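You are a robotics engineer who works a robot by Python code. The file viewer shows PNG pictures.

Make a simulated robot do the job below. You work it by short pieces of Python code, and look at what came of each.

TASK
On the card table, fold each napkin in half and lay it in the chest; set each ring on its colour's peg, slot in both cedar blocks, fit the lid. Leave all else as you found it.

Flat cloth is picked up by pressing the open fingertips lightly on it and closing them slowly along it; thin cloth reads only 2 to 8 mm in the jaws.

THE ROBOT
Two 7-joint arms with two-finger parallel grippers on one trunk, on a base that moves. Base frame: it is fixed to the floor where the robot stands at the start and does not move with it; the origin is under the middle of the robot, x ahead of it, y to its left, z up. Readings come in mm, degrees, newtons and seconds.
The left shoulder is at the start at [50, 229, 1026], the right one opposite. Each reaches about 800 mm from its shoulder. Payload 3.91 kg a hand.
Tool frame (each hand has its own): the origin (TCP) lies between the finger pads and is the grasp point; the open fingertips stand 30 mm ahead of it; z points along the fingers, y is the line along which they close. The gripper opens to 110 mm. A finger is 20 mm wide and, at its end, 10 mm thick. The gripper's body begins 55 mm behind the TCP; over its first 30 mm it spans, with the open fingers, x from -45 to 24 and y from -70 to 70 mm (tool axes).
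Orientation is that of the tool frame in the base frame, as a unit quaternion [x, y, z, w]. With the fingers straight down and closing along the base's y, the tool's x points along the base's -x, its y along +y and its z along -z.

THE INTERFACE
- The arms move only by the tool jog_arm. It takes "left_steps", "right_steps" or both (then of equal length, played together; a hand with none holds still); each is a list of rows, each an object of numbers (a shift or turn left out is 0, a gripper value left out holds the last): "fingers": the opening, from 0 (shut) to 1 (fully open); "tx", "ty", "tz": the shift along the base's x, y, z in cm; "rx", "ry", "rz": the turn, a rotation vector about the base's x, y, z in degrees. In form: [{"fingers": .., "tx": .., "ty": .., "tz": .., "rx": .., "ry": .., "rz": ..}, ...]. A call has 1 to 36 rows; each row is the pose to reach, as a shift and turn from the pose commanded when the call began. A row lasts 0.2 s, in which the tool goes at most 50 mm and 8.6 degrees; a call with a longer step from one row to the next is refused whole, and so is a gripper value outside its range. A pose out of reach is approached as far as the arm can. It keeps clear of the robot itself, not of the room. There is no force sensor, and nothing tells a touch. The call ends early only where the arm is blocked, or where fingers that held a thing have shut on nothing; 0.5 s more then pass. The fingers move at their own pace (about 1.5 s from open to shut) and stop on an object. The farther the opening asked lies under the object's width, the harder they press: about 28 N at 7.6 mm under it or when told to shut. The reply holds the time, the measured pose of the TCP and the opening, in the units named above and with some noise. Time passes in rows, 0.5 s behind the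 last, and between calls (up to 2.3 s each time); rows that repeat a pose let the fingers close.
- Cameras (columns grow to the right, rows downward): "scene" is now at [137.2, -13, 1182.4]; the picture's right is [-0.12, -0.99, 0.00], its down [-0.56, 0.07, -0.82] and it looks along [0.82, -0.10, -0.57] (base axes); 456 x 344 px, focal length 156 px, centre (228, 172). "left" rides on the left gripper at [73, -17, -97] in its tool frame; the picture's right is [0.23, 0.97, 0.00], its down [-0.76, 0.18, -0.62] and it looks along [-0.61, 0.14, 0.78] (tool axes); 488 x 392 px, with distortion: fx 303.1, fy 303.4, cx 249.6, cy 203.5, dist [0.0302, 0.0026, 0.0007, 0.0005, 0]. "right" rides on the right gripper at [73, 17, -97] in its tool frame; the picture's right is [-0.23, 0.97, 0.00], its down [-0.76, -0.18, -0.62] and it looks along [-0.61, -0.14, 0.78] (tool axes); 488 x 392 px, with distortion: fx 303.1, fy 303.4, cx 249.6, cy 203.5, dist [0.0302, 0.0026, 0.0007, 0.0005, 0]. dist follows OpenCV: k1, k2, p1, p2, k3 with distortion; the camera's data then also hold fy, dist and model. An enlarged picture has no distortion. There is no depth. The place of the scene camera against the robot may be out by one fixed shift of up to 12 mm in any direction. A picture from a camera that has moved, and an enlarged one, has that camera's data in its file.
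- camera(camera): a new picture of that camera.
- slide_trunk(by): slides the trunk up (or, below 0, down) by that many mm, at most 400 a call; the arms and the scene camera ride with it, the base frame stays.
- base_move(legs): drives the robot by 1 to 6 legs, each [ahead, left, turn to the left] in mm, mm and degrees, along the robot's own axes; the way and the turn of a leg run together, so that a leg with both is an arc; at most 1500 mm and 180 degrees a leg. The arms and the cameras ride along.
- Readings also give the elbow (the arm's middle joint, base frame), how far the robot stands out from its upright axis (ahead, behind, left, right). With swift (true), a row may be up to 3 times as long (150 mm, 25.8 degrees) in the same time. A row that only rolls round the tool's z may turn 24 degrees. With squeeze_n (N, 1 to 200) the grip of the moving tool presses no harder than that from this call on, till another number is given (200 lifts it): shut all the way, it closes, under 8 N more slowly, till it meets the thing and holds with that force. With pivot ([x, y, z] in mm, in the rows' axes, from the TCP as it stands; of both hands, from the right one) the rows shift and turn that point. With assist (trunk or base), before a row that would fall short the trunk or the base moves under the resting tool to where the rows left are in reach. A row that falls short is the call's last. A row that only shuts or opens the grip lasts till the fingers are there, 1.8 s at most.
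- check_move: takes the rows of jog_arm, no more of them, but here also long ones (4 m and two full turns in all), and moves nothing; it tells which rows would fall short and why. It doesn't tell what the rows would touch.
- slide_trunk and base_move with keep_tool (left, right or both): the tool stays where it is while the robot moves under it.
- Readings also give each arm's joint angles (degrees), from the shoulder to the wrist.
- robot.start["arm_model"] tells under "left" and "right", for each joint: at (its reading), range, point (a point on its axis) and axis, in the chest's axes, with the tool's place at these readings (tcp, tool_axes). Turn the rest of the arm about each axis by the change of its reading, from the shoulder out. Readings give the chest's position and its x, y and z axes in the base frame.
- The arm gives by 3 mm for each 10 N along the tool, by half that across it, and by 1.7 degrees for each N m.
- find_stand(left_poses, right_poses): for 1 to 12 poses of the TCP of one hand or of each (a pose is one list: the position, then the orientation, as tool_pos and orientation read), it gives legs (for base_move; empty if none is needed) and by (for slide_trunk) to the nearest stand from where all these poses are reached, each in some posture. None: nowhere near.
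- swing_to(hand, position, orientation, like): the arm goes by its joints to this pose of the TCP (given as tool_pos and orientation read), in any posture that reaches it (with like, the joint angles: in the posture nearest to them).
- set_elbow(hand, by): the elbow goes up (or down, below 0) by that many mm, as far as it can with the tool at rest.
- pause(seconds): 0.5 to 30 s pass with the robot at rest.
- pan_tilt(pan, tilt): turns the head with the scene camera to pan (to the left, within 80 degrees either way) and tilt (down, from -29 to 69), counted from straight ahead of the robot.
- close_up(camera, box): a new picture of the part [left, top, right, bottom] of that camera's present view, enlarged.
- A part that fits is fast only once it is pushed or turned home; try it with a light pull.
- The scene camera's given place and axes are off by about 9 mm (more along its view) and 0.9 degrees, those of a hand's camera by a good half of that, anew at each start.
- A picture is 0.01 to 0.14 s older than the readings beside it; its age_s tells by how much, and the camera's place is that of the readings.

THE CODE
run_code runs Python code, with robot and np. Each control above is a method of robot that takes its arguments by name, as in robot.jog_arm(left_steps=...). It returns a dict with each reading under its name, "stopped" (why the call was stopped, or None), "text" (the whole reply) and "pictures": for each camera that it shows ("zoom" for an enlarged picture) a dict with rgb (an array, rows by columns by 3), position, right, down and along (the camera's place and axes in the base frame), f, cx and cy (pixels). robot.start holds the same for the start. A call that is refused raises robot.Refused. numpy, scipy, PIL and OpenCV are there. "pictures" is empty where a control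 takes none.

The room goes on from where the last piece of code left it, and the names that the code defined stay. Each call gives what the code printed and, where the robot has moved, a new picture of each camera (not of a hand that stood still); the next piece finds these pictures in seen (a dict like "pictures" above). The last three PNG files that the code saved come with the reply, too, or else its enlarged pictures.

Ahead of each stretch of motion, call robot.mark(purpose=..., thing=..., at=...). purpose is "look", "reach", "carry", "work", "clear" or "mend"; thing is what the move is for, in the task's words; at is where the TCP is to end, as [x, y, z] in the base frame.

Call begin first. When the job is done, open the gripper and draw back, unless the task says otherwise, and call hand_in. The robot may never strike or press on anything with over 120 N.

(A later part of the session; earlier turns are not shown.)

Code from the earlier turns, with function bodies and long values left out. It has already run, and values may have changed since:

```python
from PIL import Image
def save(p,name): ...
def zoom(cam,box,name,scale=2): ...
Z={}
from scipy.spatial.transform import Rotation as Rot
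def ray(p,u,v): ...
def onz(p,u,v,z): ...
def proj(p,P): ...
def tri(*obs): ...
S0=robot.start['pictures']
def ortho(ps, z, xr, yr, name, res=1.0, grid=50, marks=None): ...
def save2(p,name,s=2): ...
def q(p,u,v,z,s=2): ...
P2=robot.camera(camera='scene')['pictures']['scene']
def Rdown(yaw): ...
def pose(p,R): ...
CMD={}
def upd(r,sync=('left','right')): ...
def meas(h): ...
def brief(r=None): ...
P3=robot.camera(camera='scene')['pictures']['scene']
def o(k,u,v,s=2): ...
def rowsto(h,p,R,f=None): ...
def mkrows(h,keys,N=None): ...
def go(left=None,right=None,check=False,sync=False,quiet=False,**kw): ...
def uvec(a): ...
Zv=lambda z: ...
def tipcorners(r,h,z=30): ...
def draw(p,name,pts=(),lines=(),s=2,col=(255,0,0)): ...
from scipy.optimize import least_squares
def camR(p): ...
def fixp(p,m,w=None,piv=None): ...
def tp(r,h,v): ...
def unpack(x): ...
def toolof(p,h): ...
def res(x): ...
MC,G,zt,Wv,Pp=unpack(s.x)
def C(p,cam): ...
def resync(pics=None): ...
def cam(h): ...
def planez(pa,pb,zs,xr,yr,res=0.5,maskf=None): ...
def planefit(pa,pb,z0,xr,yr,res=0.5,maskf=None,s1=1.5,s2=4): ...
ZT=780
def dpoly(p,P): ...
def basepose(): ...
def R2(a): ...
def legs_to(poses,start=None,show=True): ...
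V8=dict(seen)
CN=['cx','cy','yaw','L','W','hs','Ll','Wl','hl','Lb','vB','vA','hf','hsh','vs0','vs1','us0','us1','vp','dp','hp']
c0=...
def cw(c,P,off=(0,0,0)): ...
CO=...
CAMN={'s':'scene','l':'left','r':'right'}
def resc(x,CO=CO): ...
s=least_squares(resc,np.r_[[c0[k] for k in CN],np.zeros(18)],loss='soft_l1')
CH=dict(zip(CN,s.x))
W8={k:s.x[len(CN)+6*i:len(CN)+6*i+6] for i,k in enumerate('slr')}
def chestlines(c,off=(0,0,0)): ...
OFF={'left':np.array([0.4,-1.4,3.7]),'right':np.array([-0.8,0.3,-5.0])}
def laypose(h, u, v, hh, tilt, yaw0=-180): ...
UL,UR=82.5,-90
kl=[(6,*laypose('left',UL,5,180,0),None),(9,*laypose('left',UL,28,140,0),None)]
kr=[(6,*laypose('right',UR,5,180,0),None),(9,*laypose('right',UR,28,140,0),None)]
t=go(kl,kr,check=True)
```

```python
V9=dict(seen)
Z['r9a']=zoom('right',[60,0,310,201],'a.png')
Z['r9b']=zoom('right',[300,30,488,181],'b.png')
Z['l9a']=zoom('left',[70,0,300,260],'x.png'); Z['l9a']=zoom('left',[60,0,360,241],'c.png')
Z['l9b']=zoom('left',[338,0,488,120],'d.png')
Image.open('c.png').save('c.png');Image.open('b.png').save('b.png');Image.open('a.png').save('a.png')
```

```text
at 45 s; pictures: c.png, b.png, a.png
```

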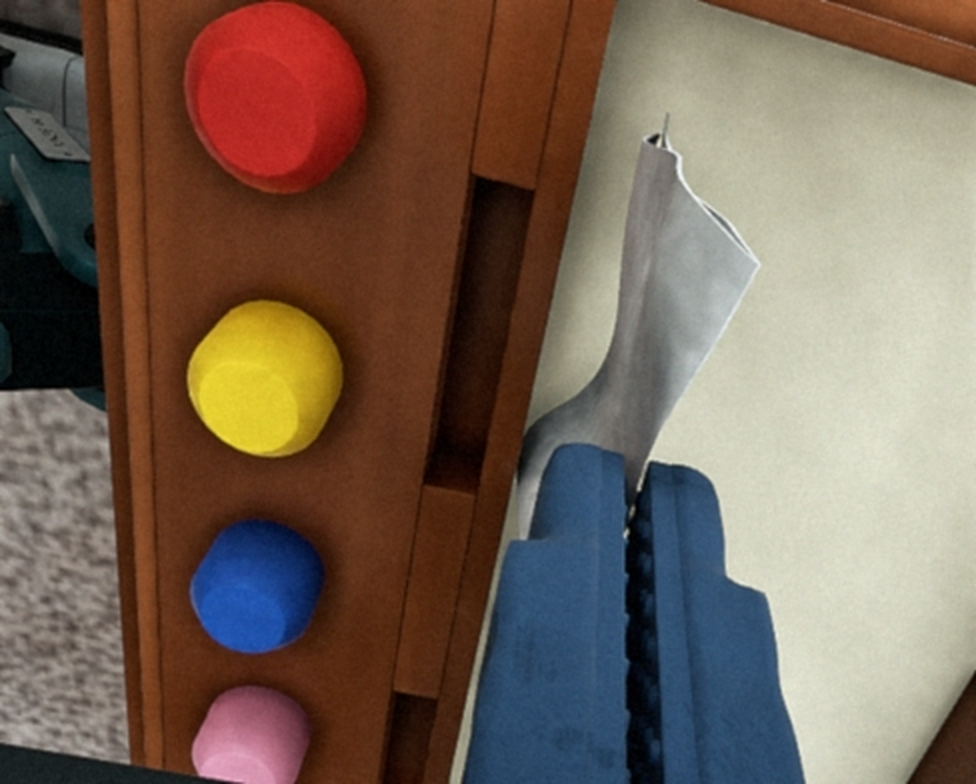

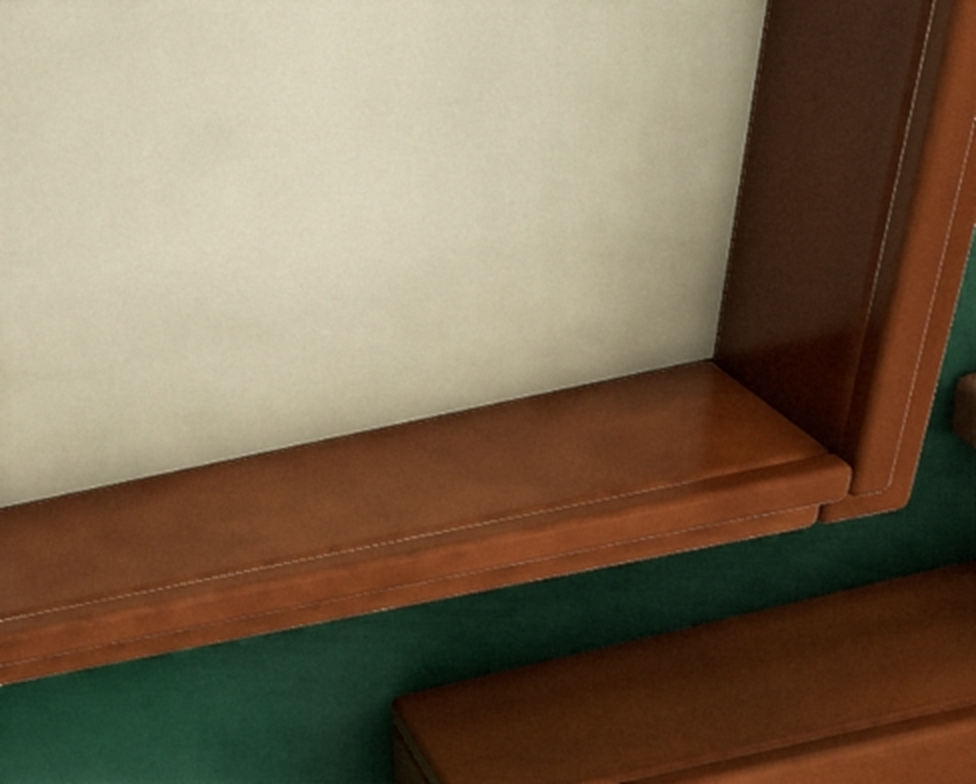

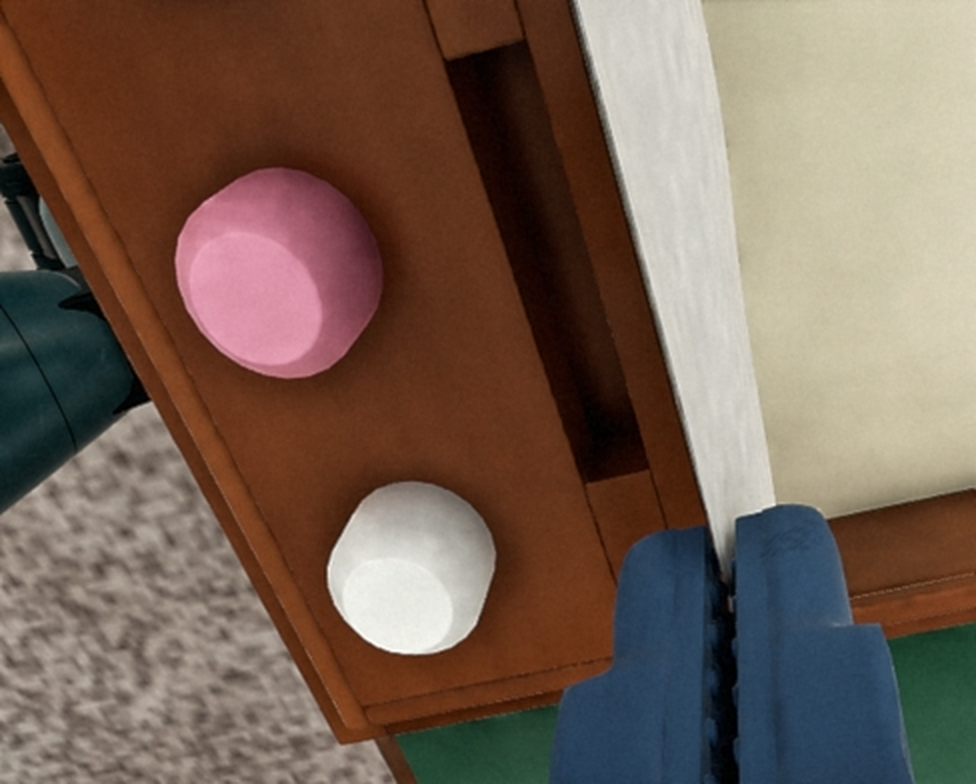

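View /workdir/runs/start0/d.png

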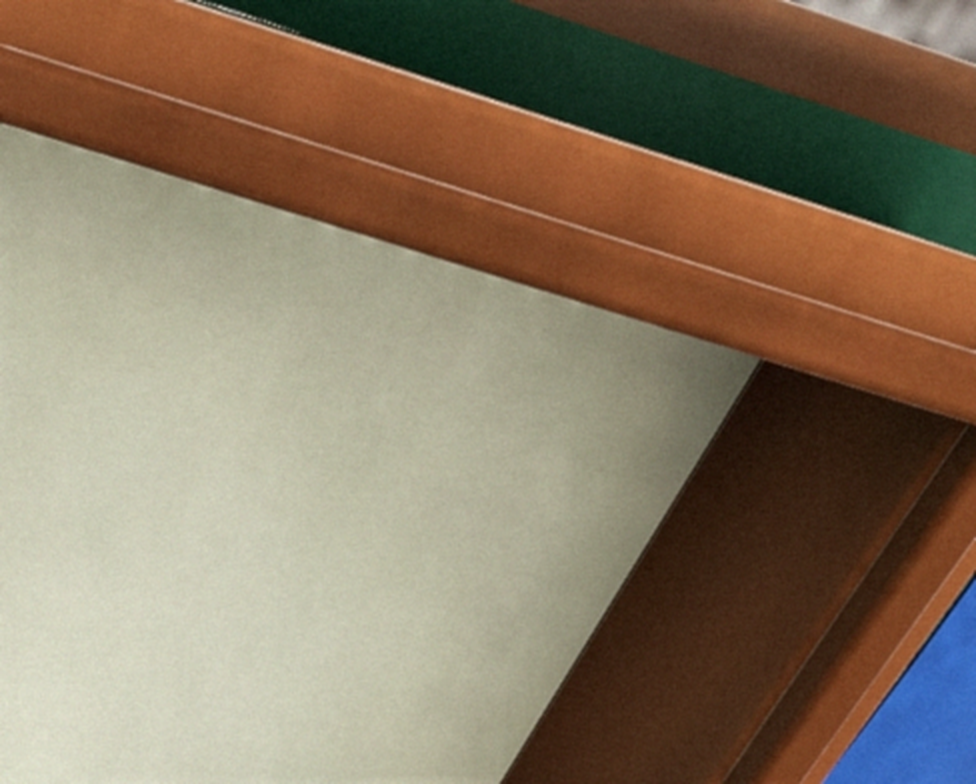

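```python
CO2=[c for c in CO if not(c[3] in('Lb,vA,hsh','-Lb,vA,hsh') and c[0]=='s8a') and 'hl' not in c[3]]
CO2+=[('s8a',50,529,'Ll,Wl,hl'),('s8a',858,541,'-Ll,Wl,hl'),('r8a',262,747,'-Ll,Wl,hl'),
('l9a',473,174,'us1,vs1,hsh'),('l9a',535,190,'us1,vs0,hsh'),('l9a',422,484,'us0,vs1,hsh'),('l9a',475,494,'us0,vs0,hsh'),('l9a',393,691,'-us0,vs1,hsh'),('l9a',437,698,'-us0,vs0,hsh'),
('l9a',257,114,'2*dp,vp,hp'),('l9a',250,408,'dp,vp,hp'),('l9a',241,617,'0,vp,hp'),
('r9a',444,61,'-us0,vs1,hsh'),('r9a',525,39,'-us0,vs0,hsh'),('r9a',585,484,'-us1,vs1,hsh'),('r9a',649,470,'-us1,vs0,hsh'),('r9a',255,298,'-dp,vp,hp'),('r9a',397,606,'-2*dp,vp,hp'),
('r9b',714,359,'-Lb,vB,hf'),('r9b',892,490,'-Ll,-Wl,hl'),('r9b',909,510,'-L,-W,hs')]
VW=['s8','l8','r8','l9','r9']
def resc(x):
    c=dict(zip(CN,x)); n=len(CN); w={k:x[n+6*i:n+6*i+6] for i,k in enumerate(VW)}; e=[]
    dm={'l':x[n+30:n+36],'r':x[n+36:n+42],'s':np.zeros(6)}
    for k,u,v,ex in CO2:
        p,u,v=o(k,u,v); hn=CAMN[k[0]]; pv=None if k[0]=='s' else toolof(p,hn)[0]
        q=fixp(p,MC[hn]+dm[k[0]],w[k[:2]],pv); X=cw(c,eval(ex,{},c))[0]
        e+=list((proj(q,X)[0]-[u,v])/p['f']*np.linalg.norm(X-q['position'])/(0.8 if 'hl' in ex or ',hs'==ex[-3:] else 0.35))
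    e+=list(w['s8'][:3]/4)+list(w['s8'][3:]/0.4)
    for k,zo in(('l',4),('r',-4)):
        for j in '89': e+=list((w[k+j][:3]-[0,0,zo])/[3,3,2])+list(w[k+j][3:]/0.5)
        e+=list((w[k+'8']-w[k+'9'])/[1.2,1.2,1.2,.2,.2,.2])+list(dm[k]/[.3,.3,.3,.05,.05,.05])
    return np.array(e)
s=least_squares(resc,np.r_[[CH[k] for k in CN],np.zeros(42)],loss='soft_l1'); CH=dict(zip(CN,s.x)); n=len(CN); W9={k:s.x[n+6*i:n+6*i+6] for i,k in enumerate(VW)}
print({k:round(float(v),1) for k,v in CH.items()}); print(W9); print([(c[0],c[3],np.round(s.fun[2*i:2*i+2],1).tolist()) for i,c in enumerate(CO2) if abs(s.fun[2*i:2*i+2]).max()>2])
```

```text
{'cx': 1058.4, 'cy': 547.4, 'yaw': 4.7, 'L': 157.0, 'W': 135.7, 'hs': 45.5, 'Ll': 149.8, 'Wl': 128.5, 'hl': 52.4, 'Lb': 143.8, 'vB': -122.2, 'vA': 39.9, 'hf': 10.0, 'hsh': 52.1, 'vs0': 48.3, 'vs1': 61.1, 'us0': 34.0, 'us1': 105.2, 'vp': 97.7, 'dp': 55.9, 'hp': 73.5}
{'s8': array([-1.5,  5.2,  1.8,  0.3, -0.2, -0.2]), 'l8': array([ 1. ,  0.1,  3.7, -0.7, -0.5,  0.4]), 'r8': array([-1.3, -0.3, -4.5,  0.1, -0. ,  0. ]), 'l9': array([ 2.1, -1.4,  3.4, -0.9, -0.5,  0.5]), 'r9': array([-0.7, -0.3, -4.6,  0.2, -0.1, -0. ])}
[('s8a', '-us1,vs0,hsh', [2.5, 0.3]), ('s8a', '-us1,vs1,hsh', [3.5, -0.0]), ('s8a', '2*dp,vp,hp', [2.4, -2.2]), ('s8a', 'dp,vp,hp', [-0.1, -2.0]), ('l8a', '-us0,vs0,hsh', [-0.9, 2.4]), ('l8a', '-us1,vs0,hsh', [0.5, 3.1]), ('l8a', '0,vp,hp', [0.4, -2.4]), ('r8a', '-Ll,Wl,hl', [0.2, -4.1]), ('l9a', '2*dp,vp,hp', [-0.6, -2.2]), ('l9a', 'dp,vp,hp', [-1.4, -2.3])]
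at 45 s; pictures: none, as the robot has not moved
```

```python
OFF={'left':np.array([1.5,-0.5,3.6]),'right':np.array([-1.0,-0.3,-4.6])}
UL,UR=86,-87.5
def laykeys(h,U,fl,vend=-84,tilt=18,k0=0,yaw0=-180):
    pts=[(2,24,116,0.),(4,5,95,.25),(6,-22,71,.5),(8,-50,44,.75),(10,vend+12,21,.95),(12,vend,4,1)]
    return [(k0+k,*laypose(h,U,v,fl+hh,tilt*t,yaw0),None) for k,v,hh,t in pts]
print(CMD['left'][0],laypose('left',UL,28,140,0)[0],CMD['right'][0],laypose('right',UR,28,140,0)[0])
kl=laykeys('left',UL,10); kr=laykeys('right',UR,10)
t=go(kl,kr,check=True)
if 'short' not in t:
    robot.mark(purpose='carry',thing='white napkin',at=kl[-1][1].tolist())
    r=go(kl,kr)
    Z['s10a']=zoom('scene',[160,115,300,221],'a.png')
```

```text
[1140.   583.5  946.3] [1140.3  582.9  946.4] [969.3 567.4 955. ] [969.9 568.5 954.6]
check: every row is in reach
left [1149.   460.9  818.6] yaw -175.1 z [-0.029, 0.311, -0.95] w 2.1 J [90, 7, -98, 47, 107, -99, -50] elb [1307.0, 659.9, 1025.0]
right [979.1 448.4 827.1] yaw -175.3 z [-0.025, 0.307, -0.951] w 1.8 J [96, 11, -108, 53, -63, 94, -51] elb [790.0, 614.9, 1053.0]
t 47.6 base [1029.3, 993.6, -84.5] chest [1027.4, 995.3, 1025.3] out [660.0, 300.0, 320.0, 340.0] stopped None
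at 48 s; pictures: scene, right, left, a.png
```

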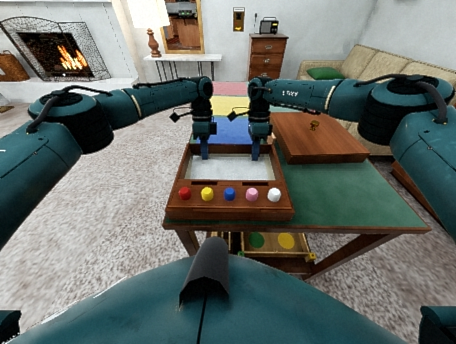

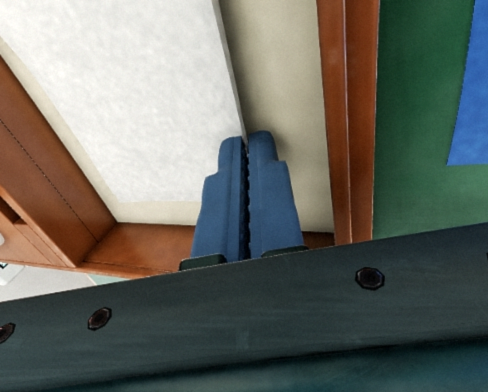

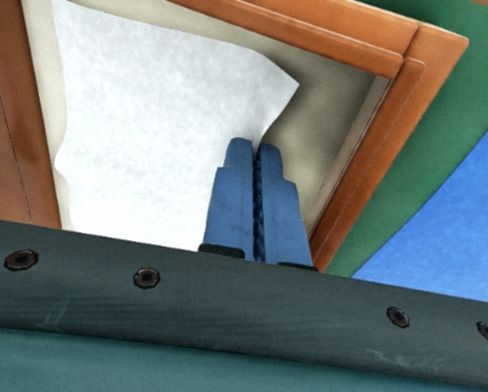

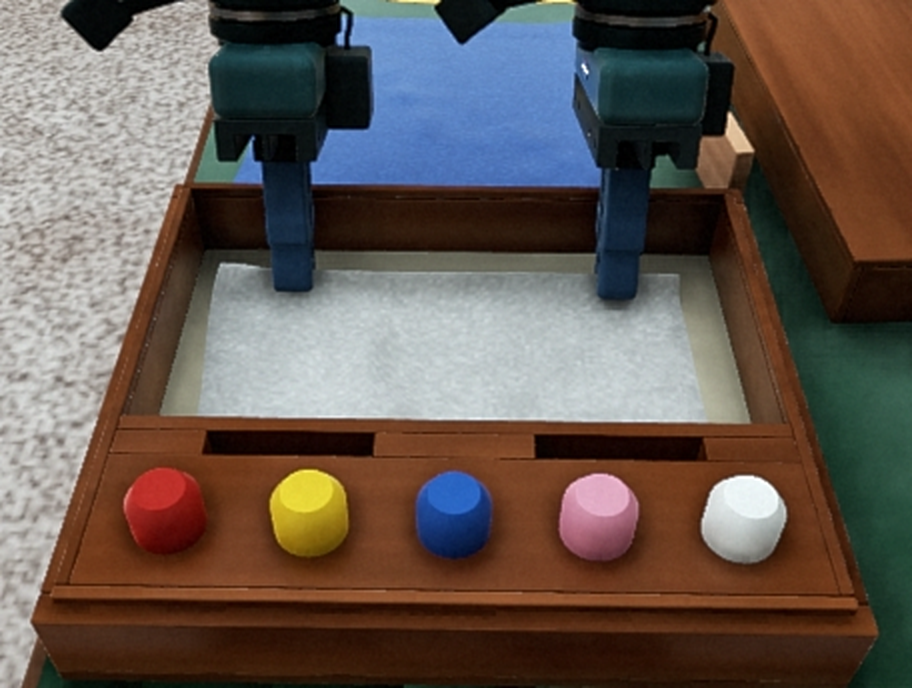

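```python
def relkeys(h,U,fl,vend=-84,tilt=18,yaw0=-180,fend=44):
    return [(1,None,None,13),(4,*laypose(h,U,vend-8,fl+38,tilt*0.9,yaw0),13),(6,*laypose(h,U,vend-6,fl+80,tilt*0.5,yaw0),16),(10,*laypose(h,U,-70,165,0,yaw0),fend)]
kl=relkeys('left',UL,10); kr=relkeys('right',UR,10)
robot.mark(purpose='clear',thing='white napkin',at=kl[-1][1].tolist())
r=go(kl,kr)
Z['s11a']=zoom('scene',[160,115,300,221],'a.png')
```

```text
left [1147.3  484.1  971.4] yaw -175.2 z [-0.004, 0.002, -1.0] w 44.2 J [109, 18, -94, 73, 107, -97, -35] elb [1363.2, 690.0, 1119.9]
right [976.9 470.6 979. ] yaw -175.2 z [0.004, 0.002, -1.0] w 44.4 J [117, 21, -106, 75, -64, 91, -38] elb [735.9, 650.0, 1153.1]
t 50.9 base [1029.3, 993.6, -84.5] chest [1027.3, 995.3, 1024.5] out [580.0, 300.0, 370.0, 390.0] stopped None
at 51 s; pictures: scene, right, left, a.png
```

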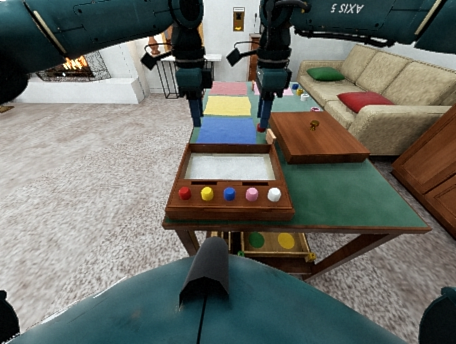

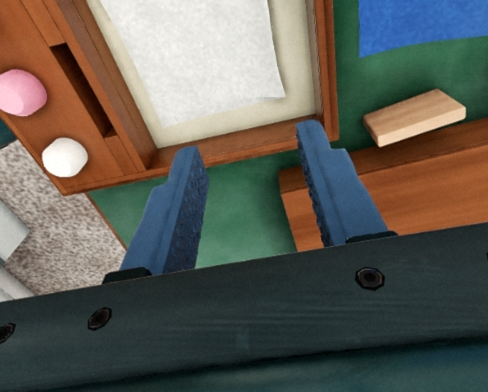

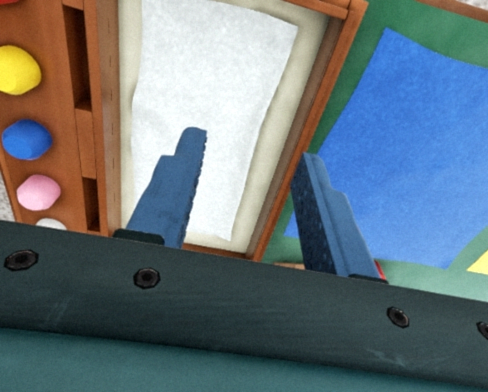

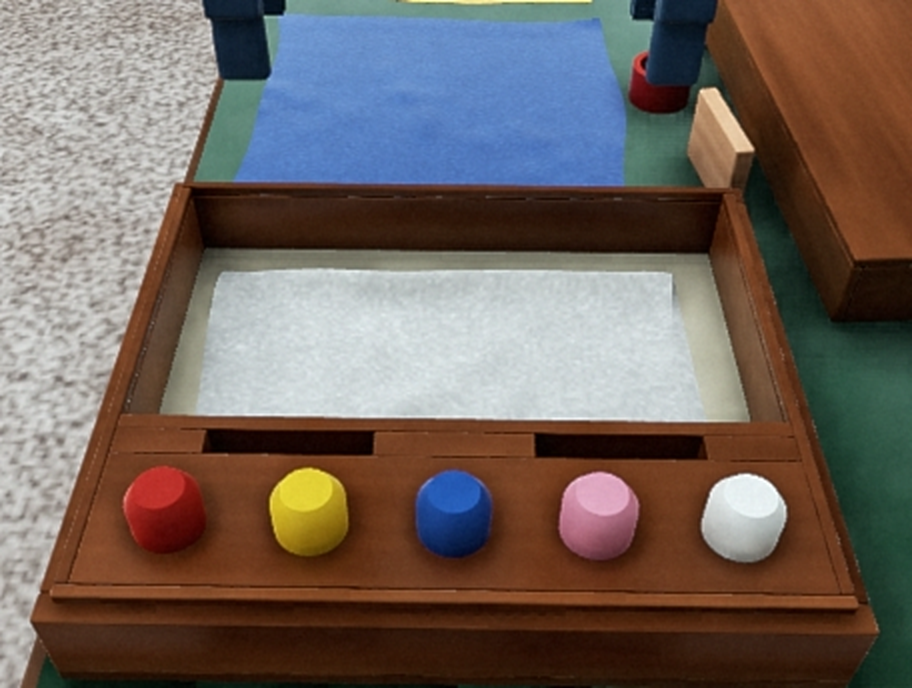

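```python
V11=dict(seen)
Z['r11a']=zoom('right',[100,0,340,193],'a.png')
Z['l11a']=zoom('left',[90,0,400,249],'b.png')
Z['s11b']=zoom('scene',[185,75,325,181],'c.png')
```

```text
at 51 s; pictures: a.png, b.png, c.png
```

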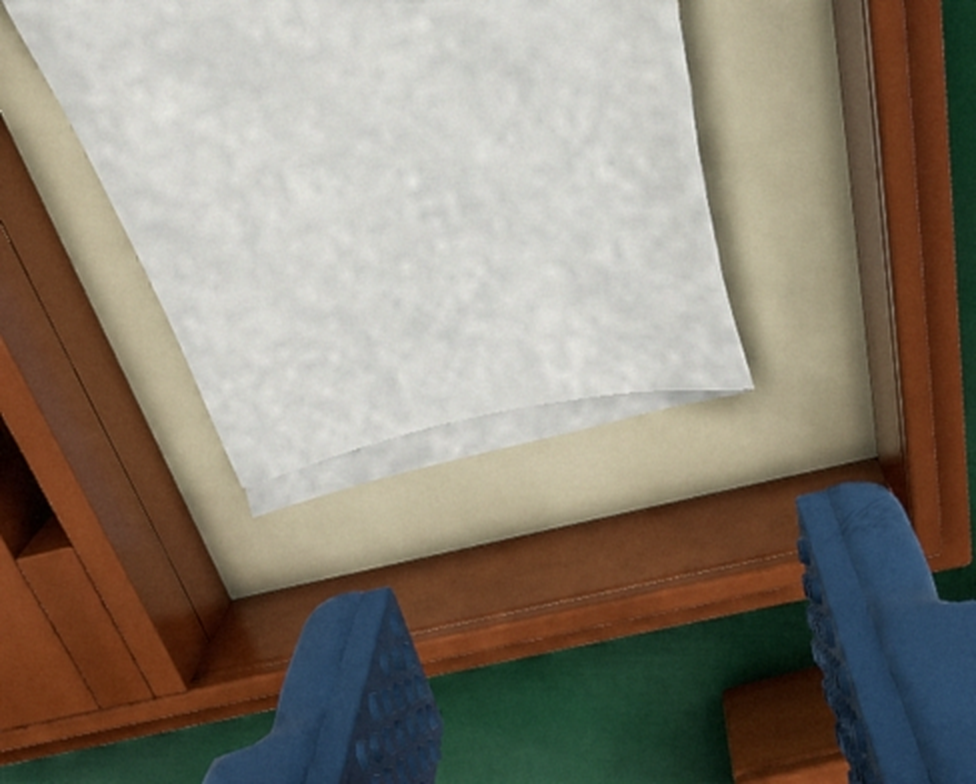

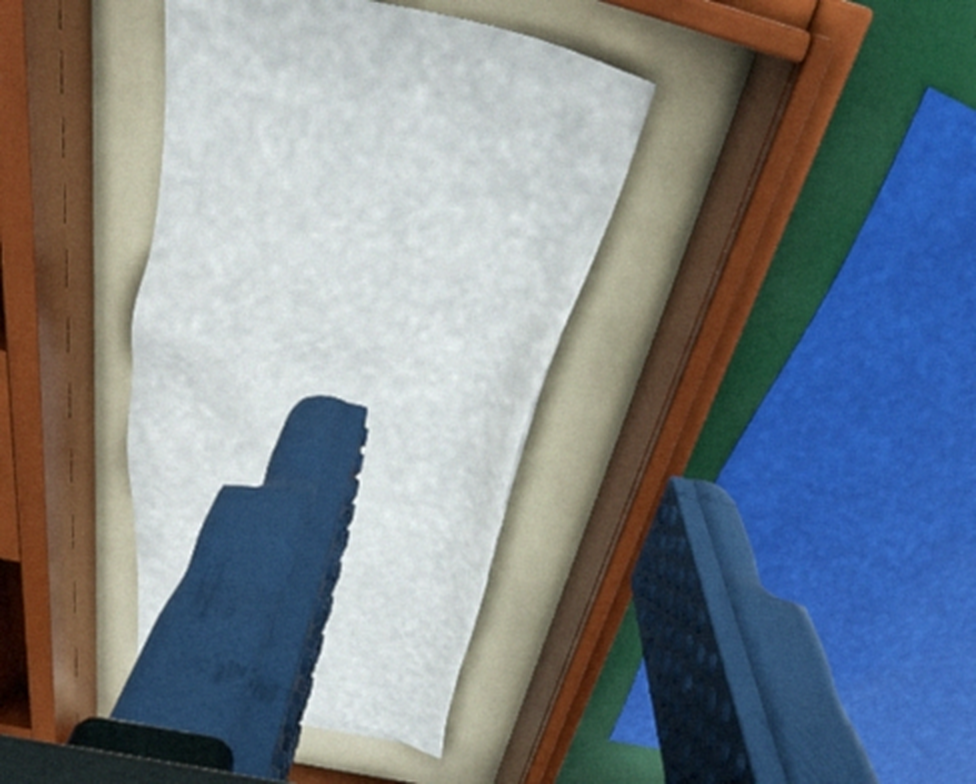

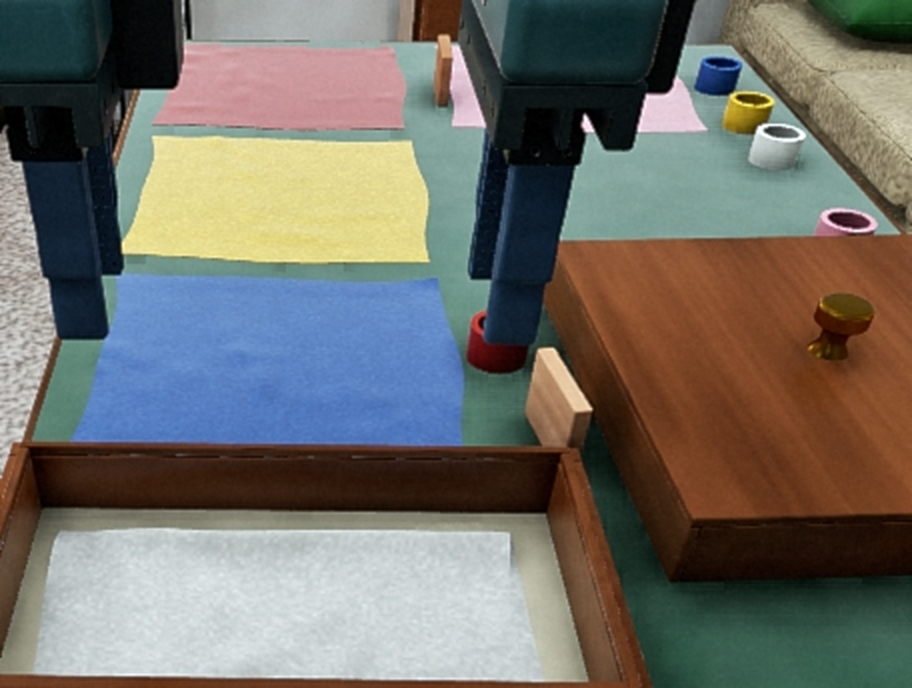

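```python
print('coffee corner',tri((C(P2,'scene'),314.5,188.5),(C(P3,'scene'),325,233),(C(S0['scene'],'scene'),299,215)))
print([onz(C(P2,'scene'),356,271,z) for z in(400,430,450)])
print(robot.find_stand(left_poses=[pose((843,-242,810),Rdown(-86))],right_poses=[pose((855,-412,810),Rdown(-86))])['text'])
legs=legs_to([(250,860,-33),(292,-200,-8)])
legs=legs_to([(235,820,-28),(292,-200,-8)])
legs=legs_to([(200,780,-28),(292,-200,-8)])
```

```text
coffee corner (array([ 724.8, -535.5,  404.7]), [4.3, 3.4, 5.7])
[array([ 286.1, -549. ,  400. ]), array([ 279.9, -527.6,  430. ]), array([ 275.7, -513.4,  450. ])]
legs: None
by: None
legs [[-296.4, -760.7, 51.7], [413.8, -986.0, 25.0]] clear(table,coffee) [(305, 1365), (299, 305)]
legs [[-305.5, -788.4, 56.7], [371.3, -957.3, 20.0]] clear(table,coffee) [(305, 1326), (302, 305)]
legs [[-291.1, -841.8, 56.7], [392.3, -908.2, 20.0]] clear(table,coffee) [(296, 1287), (310, 305)]
at 51 s; pictures: scene
```

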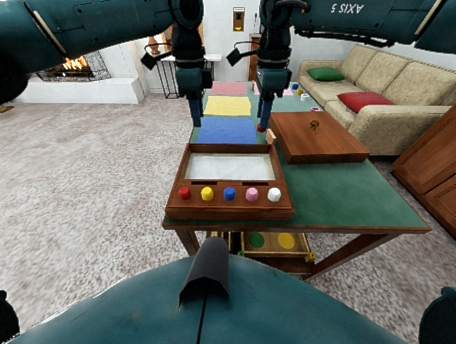

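```python
COF=np.array([[725,-530],[284,-540],[284,-1500],[725,-1500]],float)
robot.mark(purpose='reach',thing='pink napkin',at=[843,-242,806])
r=upd(robot.base_move(legs=legs_to([(225,810,-28),(292,-210,-7)]))); brief()
```

```text
legs [[-302.6, -802.8, 56.7], [372.7, -958.0, 21.0]] clear(table,coffee) [(304, 1351), (311, 330)]
left [ 850.4 -179.9  971.6] yaw -94.8 z [-0.002, -0.004, -1.0] w 44.2 J [109, 18, -94, 73, 107, -97, -35] elb [683.0, 67.0, 1120.0]
right [ 835.1 -351.1  979.1] yaw -94.9 z [-0.001, 0.004, -1.0] w 44.4 J [117, 21, -106, 76, -64, 91, -38] elb [617.9, -559.0, 1152.8]
t 66.8 base [328.4, -211.3, -4.2] chest [325.9, -212.9, 1024.5] out [580.0, 300.0, 370.0, 390.0] stopped None
at 67 s; pictures: scene, right, left
```

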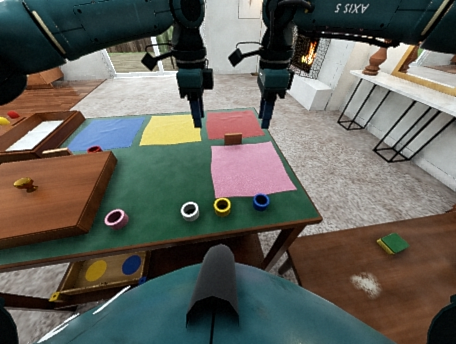

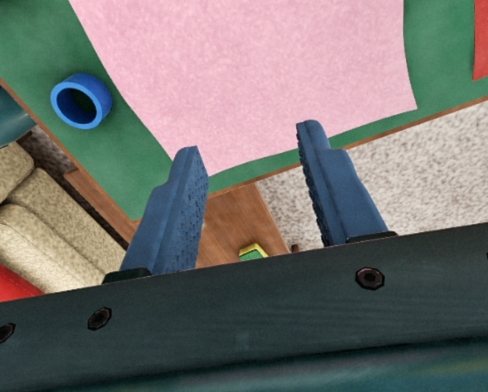

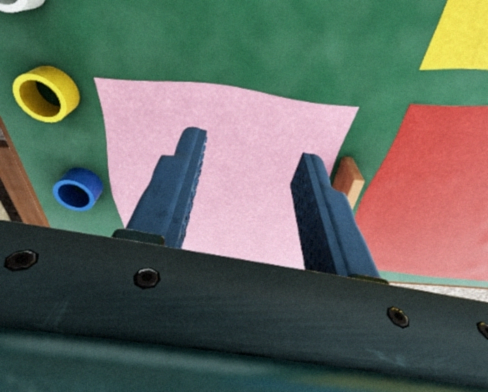

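```python
V12=dict(seen)
ZC={'left':776.2,'right':784.0}
def colormask(rgb,ref,tol=0.06,vmin=70):
    a=rgb.astype(np.float32)+1e-3; ch=a/a.sum(2,keepdims=True); rf=np.array(ref,float); rf/=rf.sum()
    return (np.linalg.norm(ch-rf,axis=2)<tol)&(a.max(2)>vmin)
xr,yr=(640,1060),(-520,-120)
a=ortho(C(V12['left'],'left'),ZC['left'],xr,yr,'a.png',res=0.5); b=ortho(C(V12['right'],'right'),ZC['right'],xr,yr,'b.png',res=0.5)
Z['s12a']=zoom('scene',[170,120,310,226],'x.png')
c=ortho(C(Z['s12a'],'scene'),780,xr,yr,'c.png',res=0.5)
Image.open('a.png').save('a.png');Image.open('b.png').save('b.png');Image.open('c.png').save('c.png')
print(onz(C(V12['left'],'left'),94,78,ZC['left']),onz(C(V12['left'],'left'),359,107,ZC['left']),onz(C(V12['right'],'right'),417,109,ZC['right']))
```

```text
[ 707.4 -212.9  776.2] [ 960.1 -199.6  776.2] [ 979.7 -444.6  784. ]
at 67 s; pictures: a.png, b.png, c.png
```

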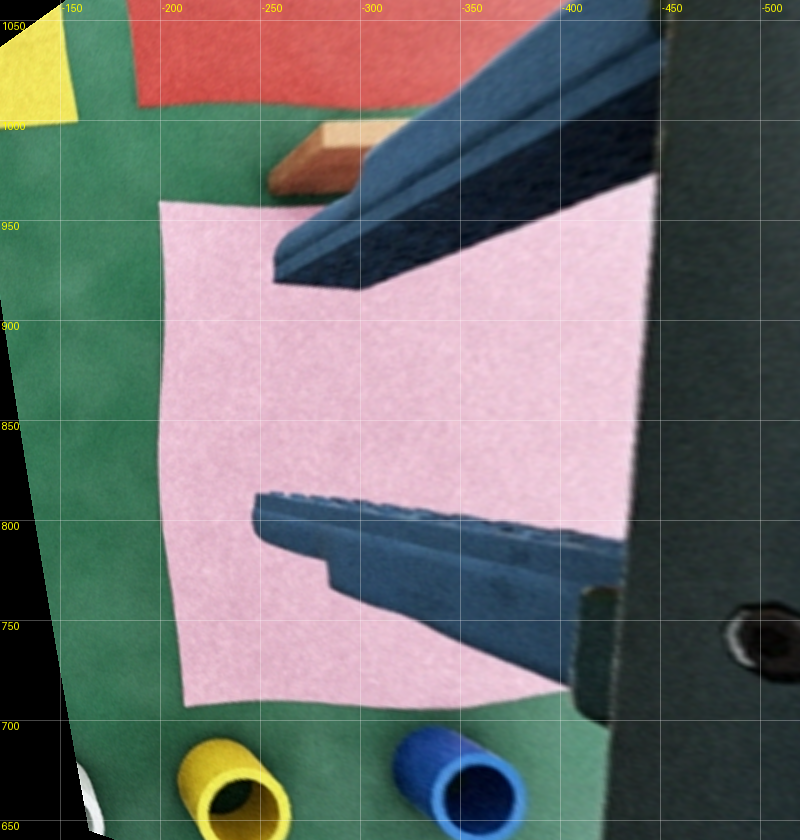

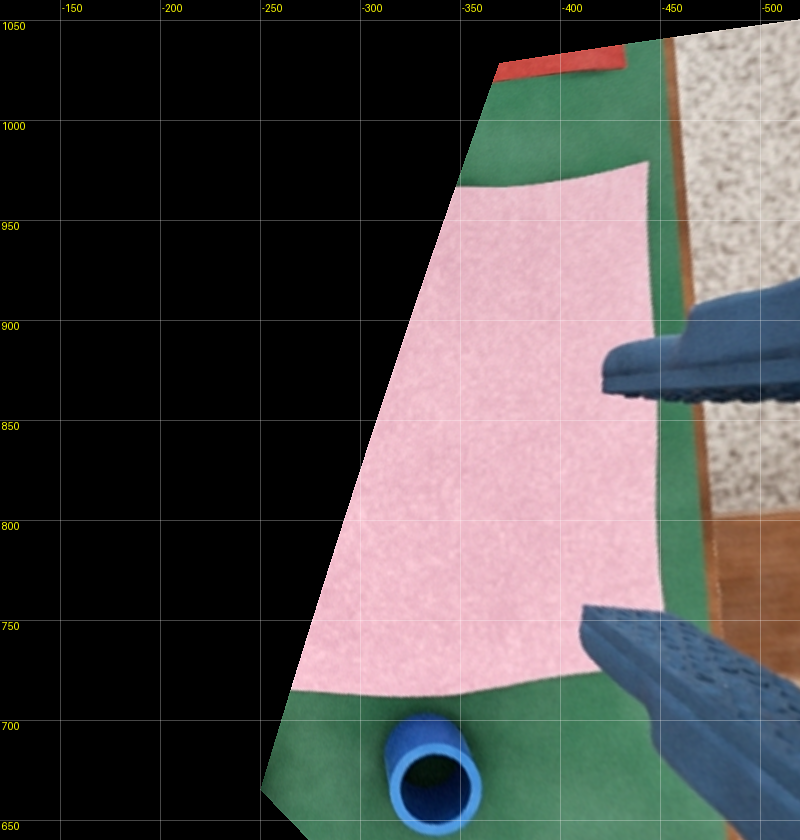

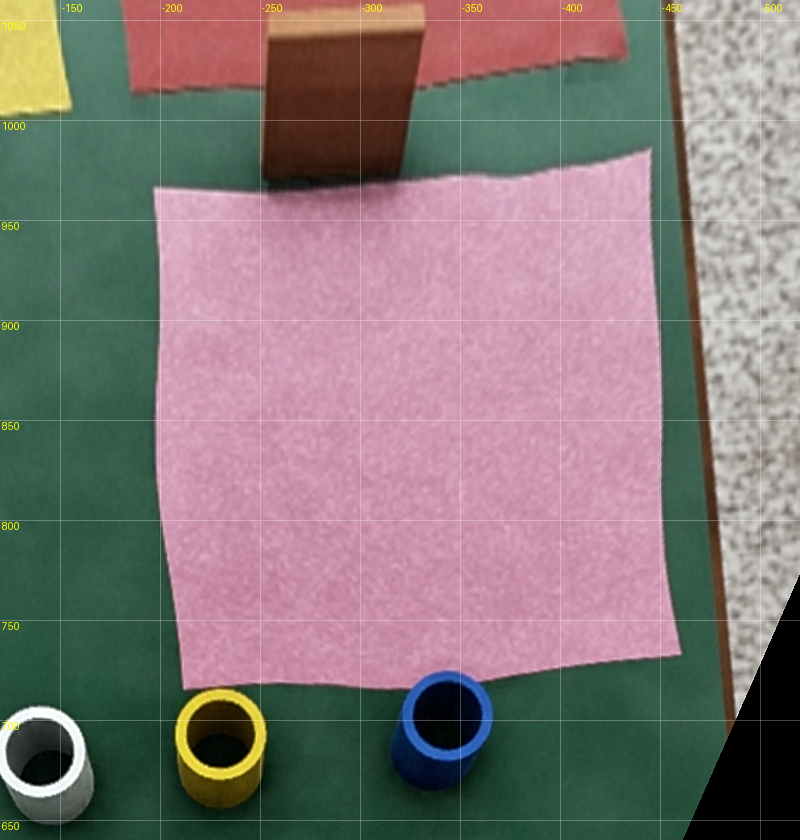

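```python
resync(V12)
Rp=Rdown(-85.7)
pl=np.array([835.5,-239,0]); pr=np.array([847.8,-409,0])
kl=[(6,pl+Zv(850),Rp,None),(9,pl+Zv(812),Rp,None),(11,pl+Zv(804),Rp,None)]
kr=[(6,pr+Zv(857.5),Rp,None),(9,pr+Zv(819.5),Rp,None),(11,pr+Zv(811.5),Rp,None)]
t=go(kl,kr,check=True)
if 'short' not in t:
    robot.mark(purpose='reach',thing='pink napkin',at=kl[-1][1].tolist())
    r=go(kl,kr)
```

```text
check: every row is in reach
left [ 835.7 -240.8  807. ] yaw -85.8 z [-0.001, -0.001, -1.0] w 44.2 J [94, 10, -101, 74, 97, -81, -19] elb [703.0, 25.2, 1040.9]
right [ 846.2 -409.6  814.3] yaw -85.5 z [0.001, 0.004, -1.0] w 44.2 J [102, 29, -113, 81, -76, 75, -50] elb [624.1, -599.2, 1075.2]
t 69.2 base [328.4, -211.4, -4.2] chest [325.2, -213.0, 1024.2] out [590.0, 300.0, 330.0, 440.0] stopped None
at 69 s; pictures: scene, right, left
```

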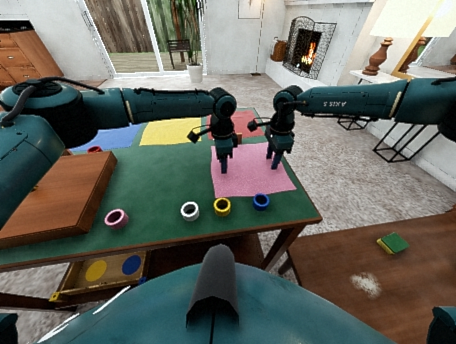

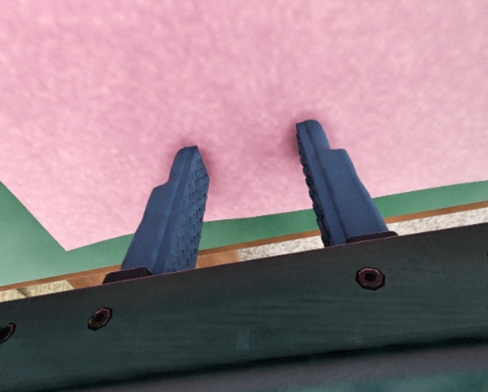

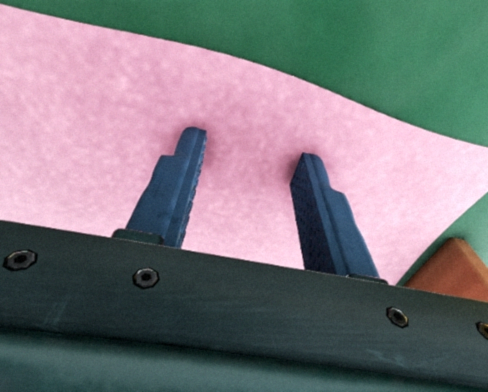

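```python
def pinch(name):
    pl=CMD['left'][0]; pr=CMD['right'][0]
    robot.mark(purpose='work',thing=name,at=pl.tolist())
    return go([(7,pl+Zv(0.6),None,12),(8,None,None,0)],[(7,pr+Zv(0.6),None,12),(8,None,None,0)])
def rob(a,l,z):
    b=basepose(); return np.r_[b[:2]+R2(b[2])@[a,l],z]
r=pinch('pink napkin')
if min(r['left_grip_width'],r['right_grip_width'])>1.2:
    hd=basepose()[2]; sp=np.linalg.norm((CMD['left'][0]-CMD['right'][0])[:2])+0.5
    pl=CMD['left'][0].copy(); pr=CMD['right'][0].copy()
    kl=[(7,pl+Zv(125),Rp,None),(13,rob(460,sp/2,1012),Rdown(hd-90),None)]
    kr=[(7,pr+Zv(125),Rp,None),(13,rob(460,-sp/2,1020),Rdown(hd-90),None)]
    robot.mark(purpose='work',thing='pink napkin',at=kl[-1][1].tolist())
    r=go(kl,kr)
    Z['s13a']=zoom('scene',[150,70,310,191],'a.png')
```

```text
left [ 835.7 -241.3  807.1] yaw -85.5 z [0.0, -0.003, -1.0] w 2.5 J [94, 10, -101, 74, 97, -81, -18] elb [703.0, 25.2, 1040.9]
right [ 846.1 -409.1  814.4] yaw -85.9 z [0.003, 0.003, -1.0] w 2.1 J [102, 29, -113, 81, -77, 75, -50] elb [624.1, -599.2, 1075.2]
t 77.2 base [328.4, -211.4, -4.2] chest [325.5, -212.9, 1024.0] out [590.0, 300.0, 330.0, 440.0] stopped None
left [ 790.7 -163.9 1012.6] yaw -94.5 z [0.001, -0.001, -1.0] w 2.4 J [113, 25, -90, 87, 111, -100, -26] elb [665.9, 102.9, 1139.9]
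right [ 776.  -333.  1020.3] yaw -94.5 z [0.001, 0.001, -1.0] w 2.1 J [123, 24, -102, 87, -60, 94, -29] elb [596.1, -572.1, 1180.0]
t 80.3 base [328.4, -211.4, -4.2] chest [325.7, -213.2, 1024.8] out [520.0, 300.0, 400.0, 400.0] stopped None
at 80 s; pictures: scene, right, left, a.png
```

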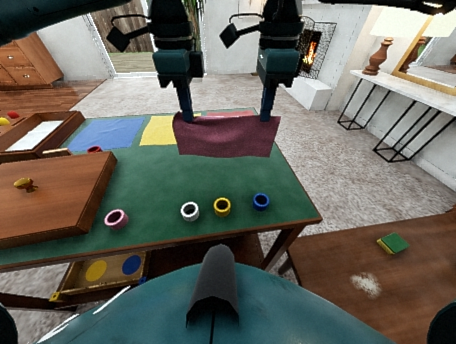

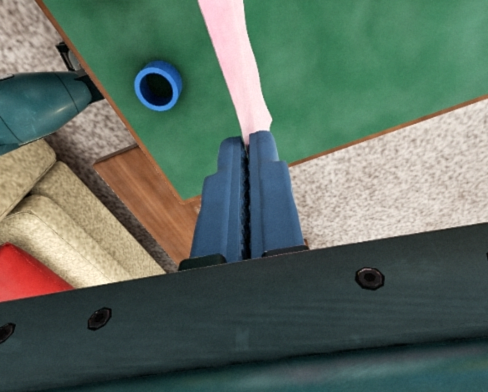

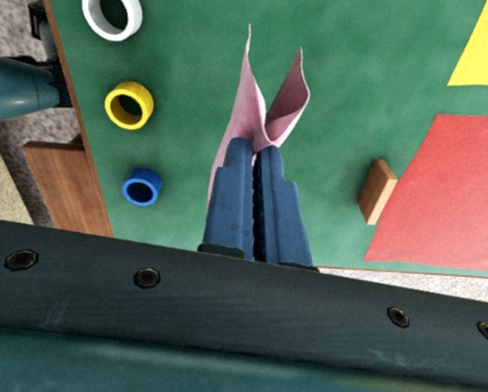

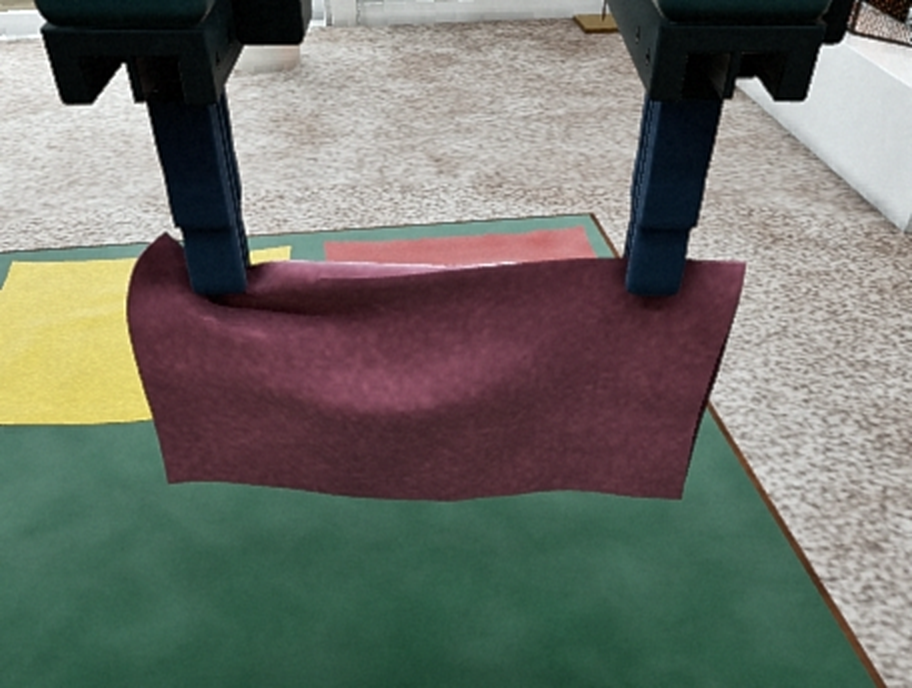

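```python
V13=dict(seen)
Z['l13a']=zoom('left',[150,10,380,195],'a.png')
Z['r13a']=zoom('right',[130,0,360,185],'b.png')
Z['s13b']=zoom('scene',[165,100,245,160],'c.png')
```

```text
at 81 s; pictures: a.png, b.png, c.png
```

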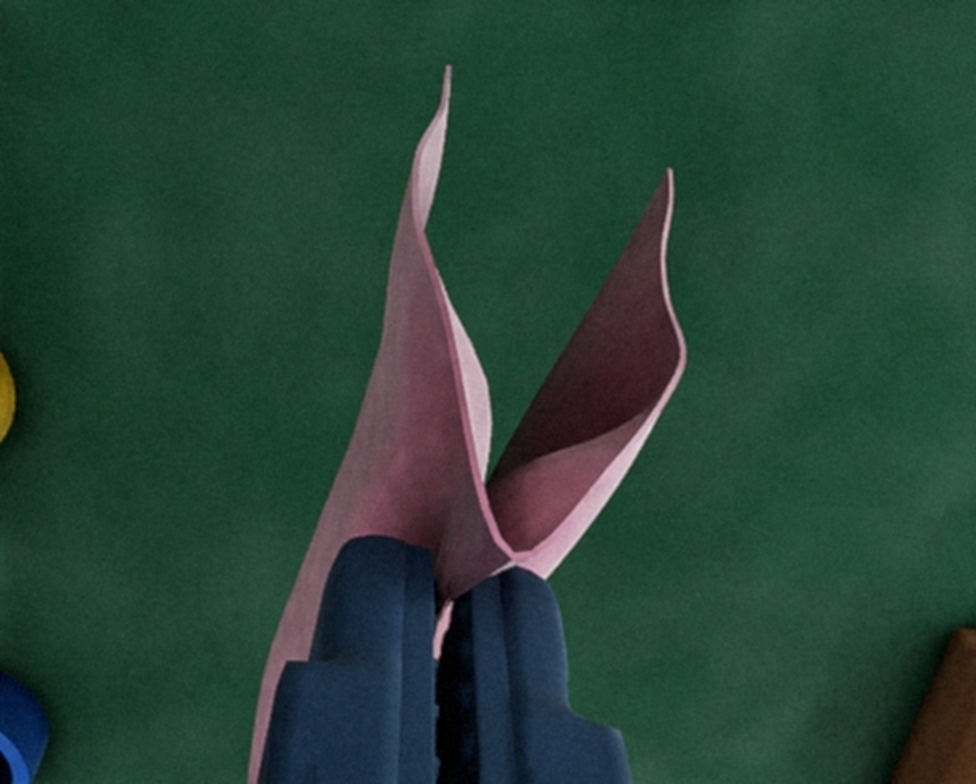

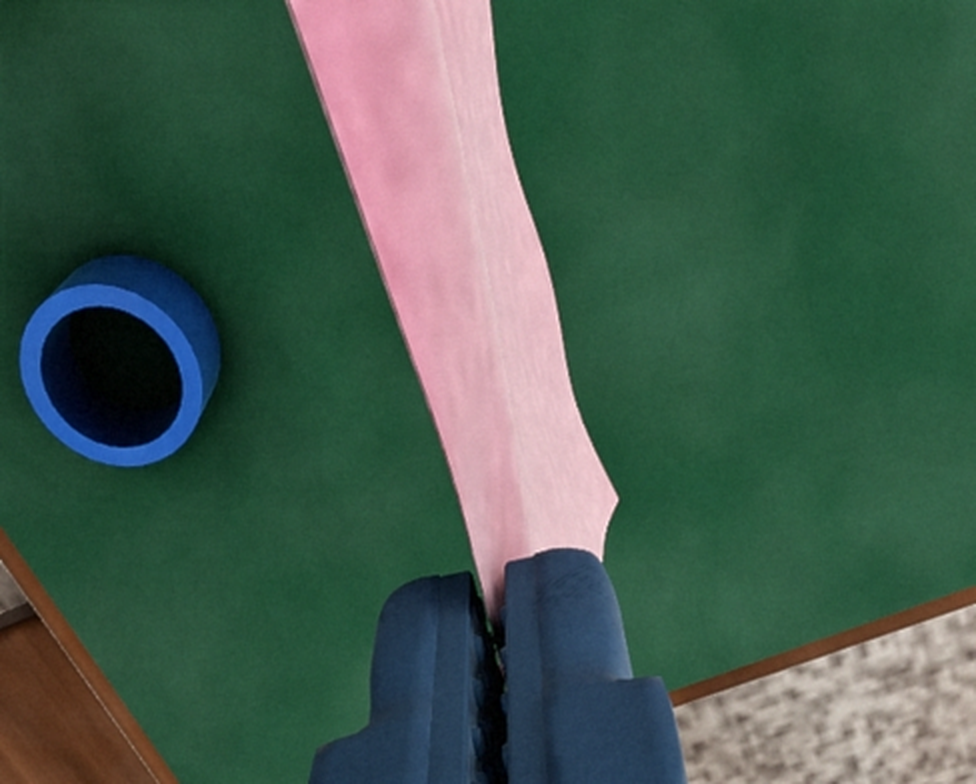

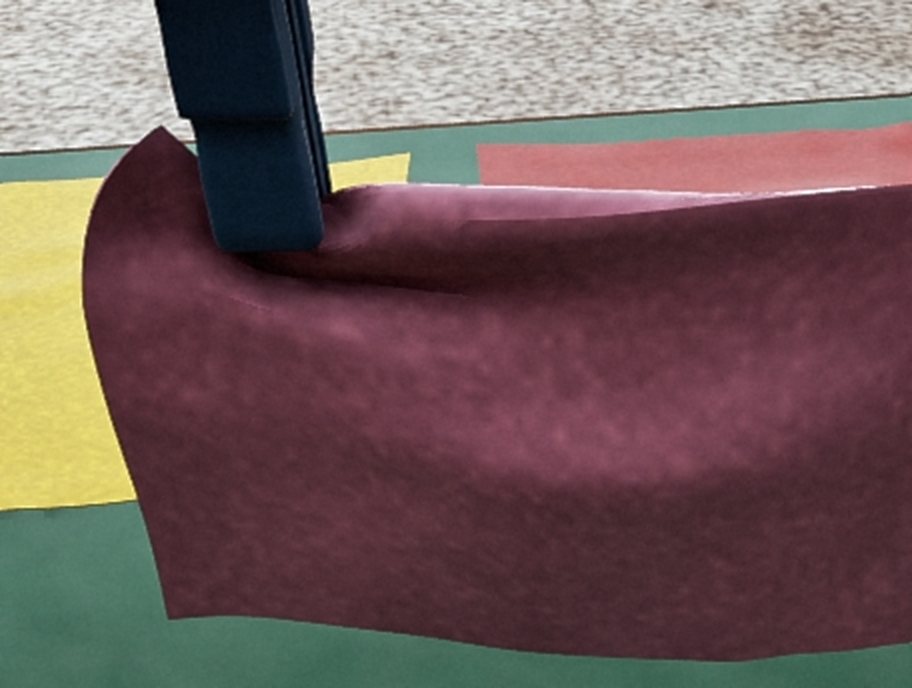

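```python
Lc=C(Z['l13a'],'left'); a=onz(Lc,224,33,876); b=onz(Lc,334.5,84.5,876); print(a,b,np.linalg.norm(a-b),toolof(V13['left'],'left')[0])
robot.mark(purpose='carry',thing='pink napkin',at=[1145,530,1012])
r=upd(robot.base_move(legs=legs_to([(240,860,-33),(1016,990,-86.5)]))); brief()
Z['s14a']=zoom('scene',[150,90,310,211],'a.png')
```

```text
[ 786.9 -122.5  876. ] [ 825.7 -131.2  876. ] 39.71590134650543 [ 790.8 -162.6 1012.3]
legs [[-428.9, 999.8, -28.7], [289.0, 763.3, -53.5]] clear(table,coffee) [(278, 326), (301, 1401)]
left [1112.6  529.4 1011.8] yaw -176.4 z [-0.002, -0.0, -1.0] w 2.4 J [113, 25, -90, 87, 111, -100, -26] elb [1360.0, 689.9, 1140.1]
right [ 942.9  520.3 1019.8] yaw -176.4 z [0.004, 0.0, -1.0] w 2.1 J [123, 24, -102, 87, -60, 94, -29] elb [680.9, 665.9, 1180.0]
t 97.0 base [1000.3, 983.3, -86.3] chest [999.3, 983.0, 1024.9] out [520.0, 300.0, 400.0, 400.0] stopped None
at 97 s; pictures: scene, right, left, a.png
```

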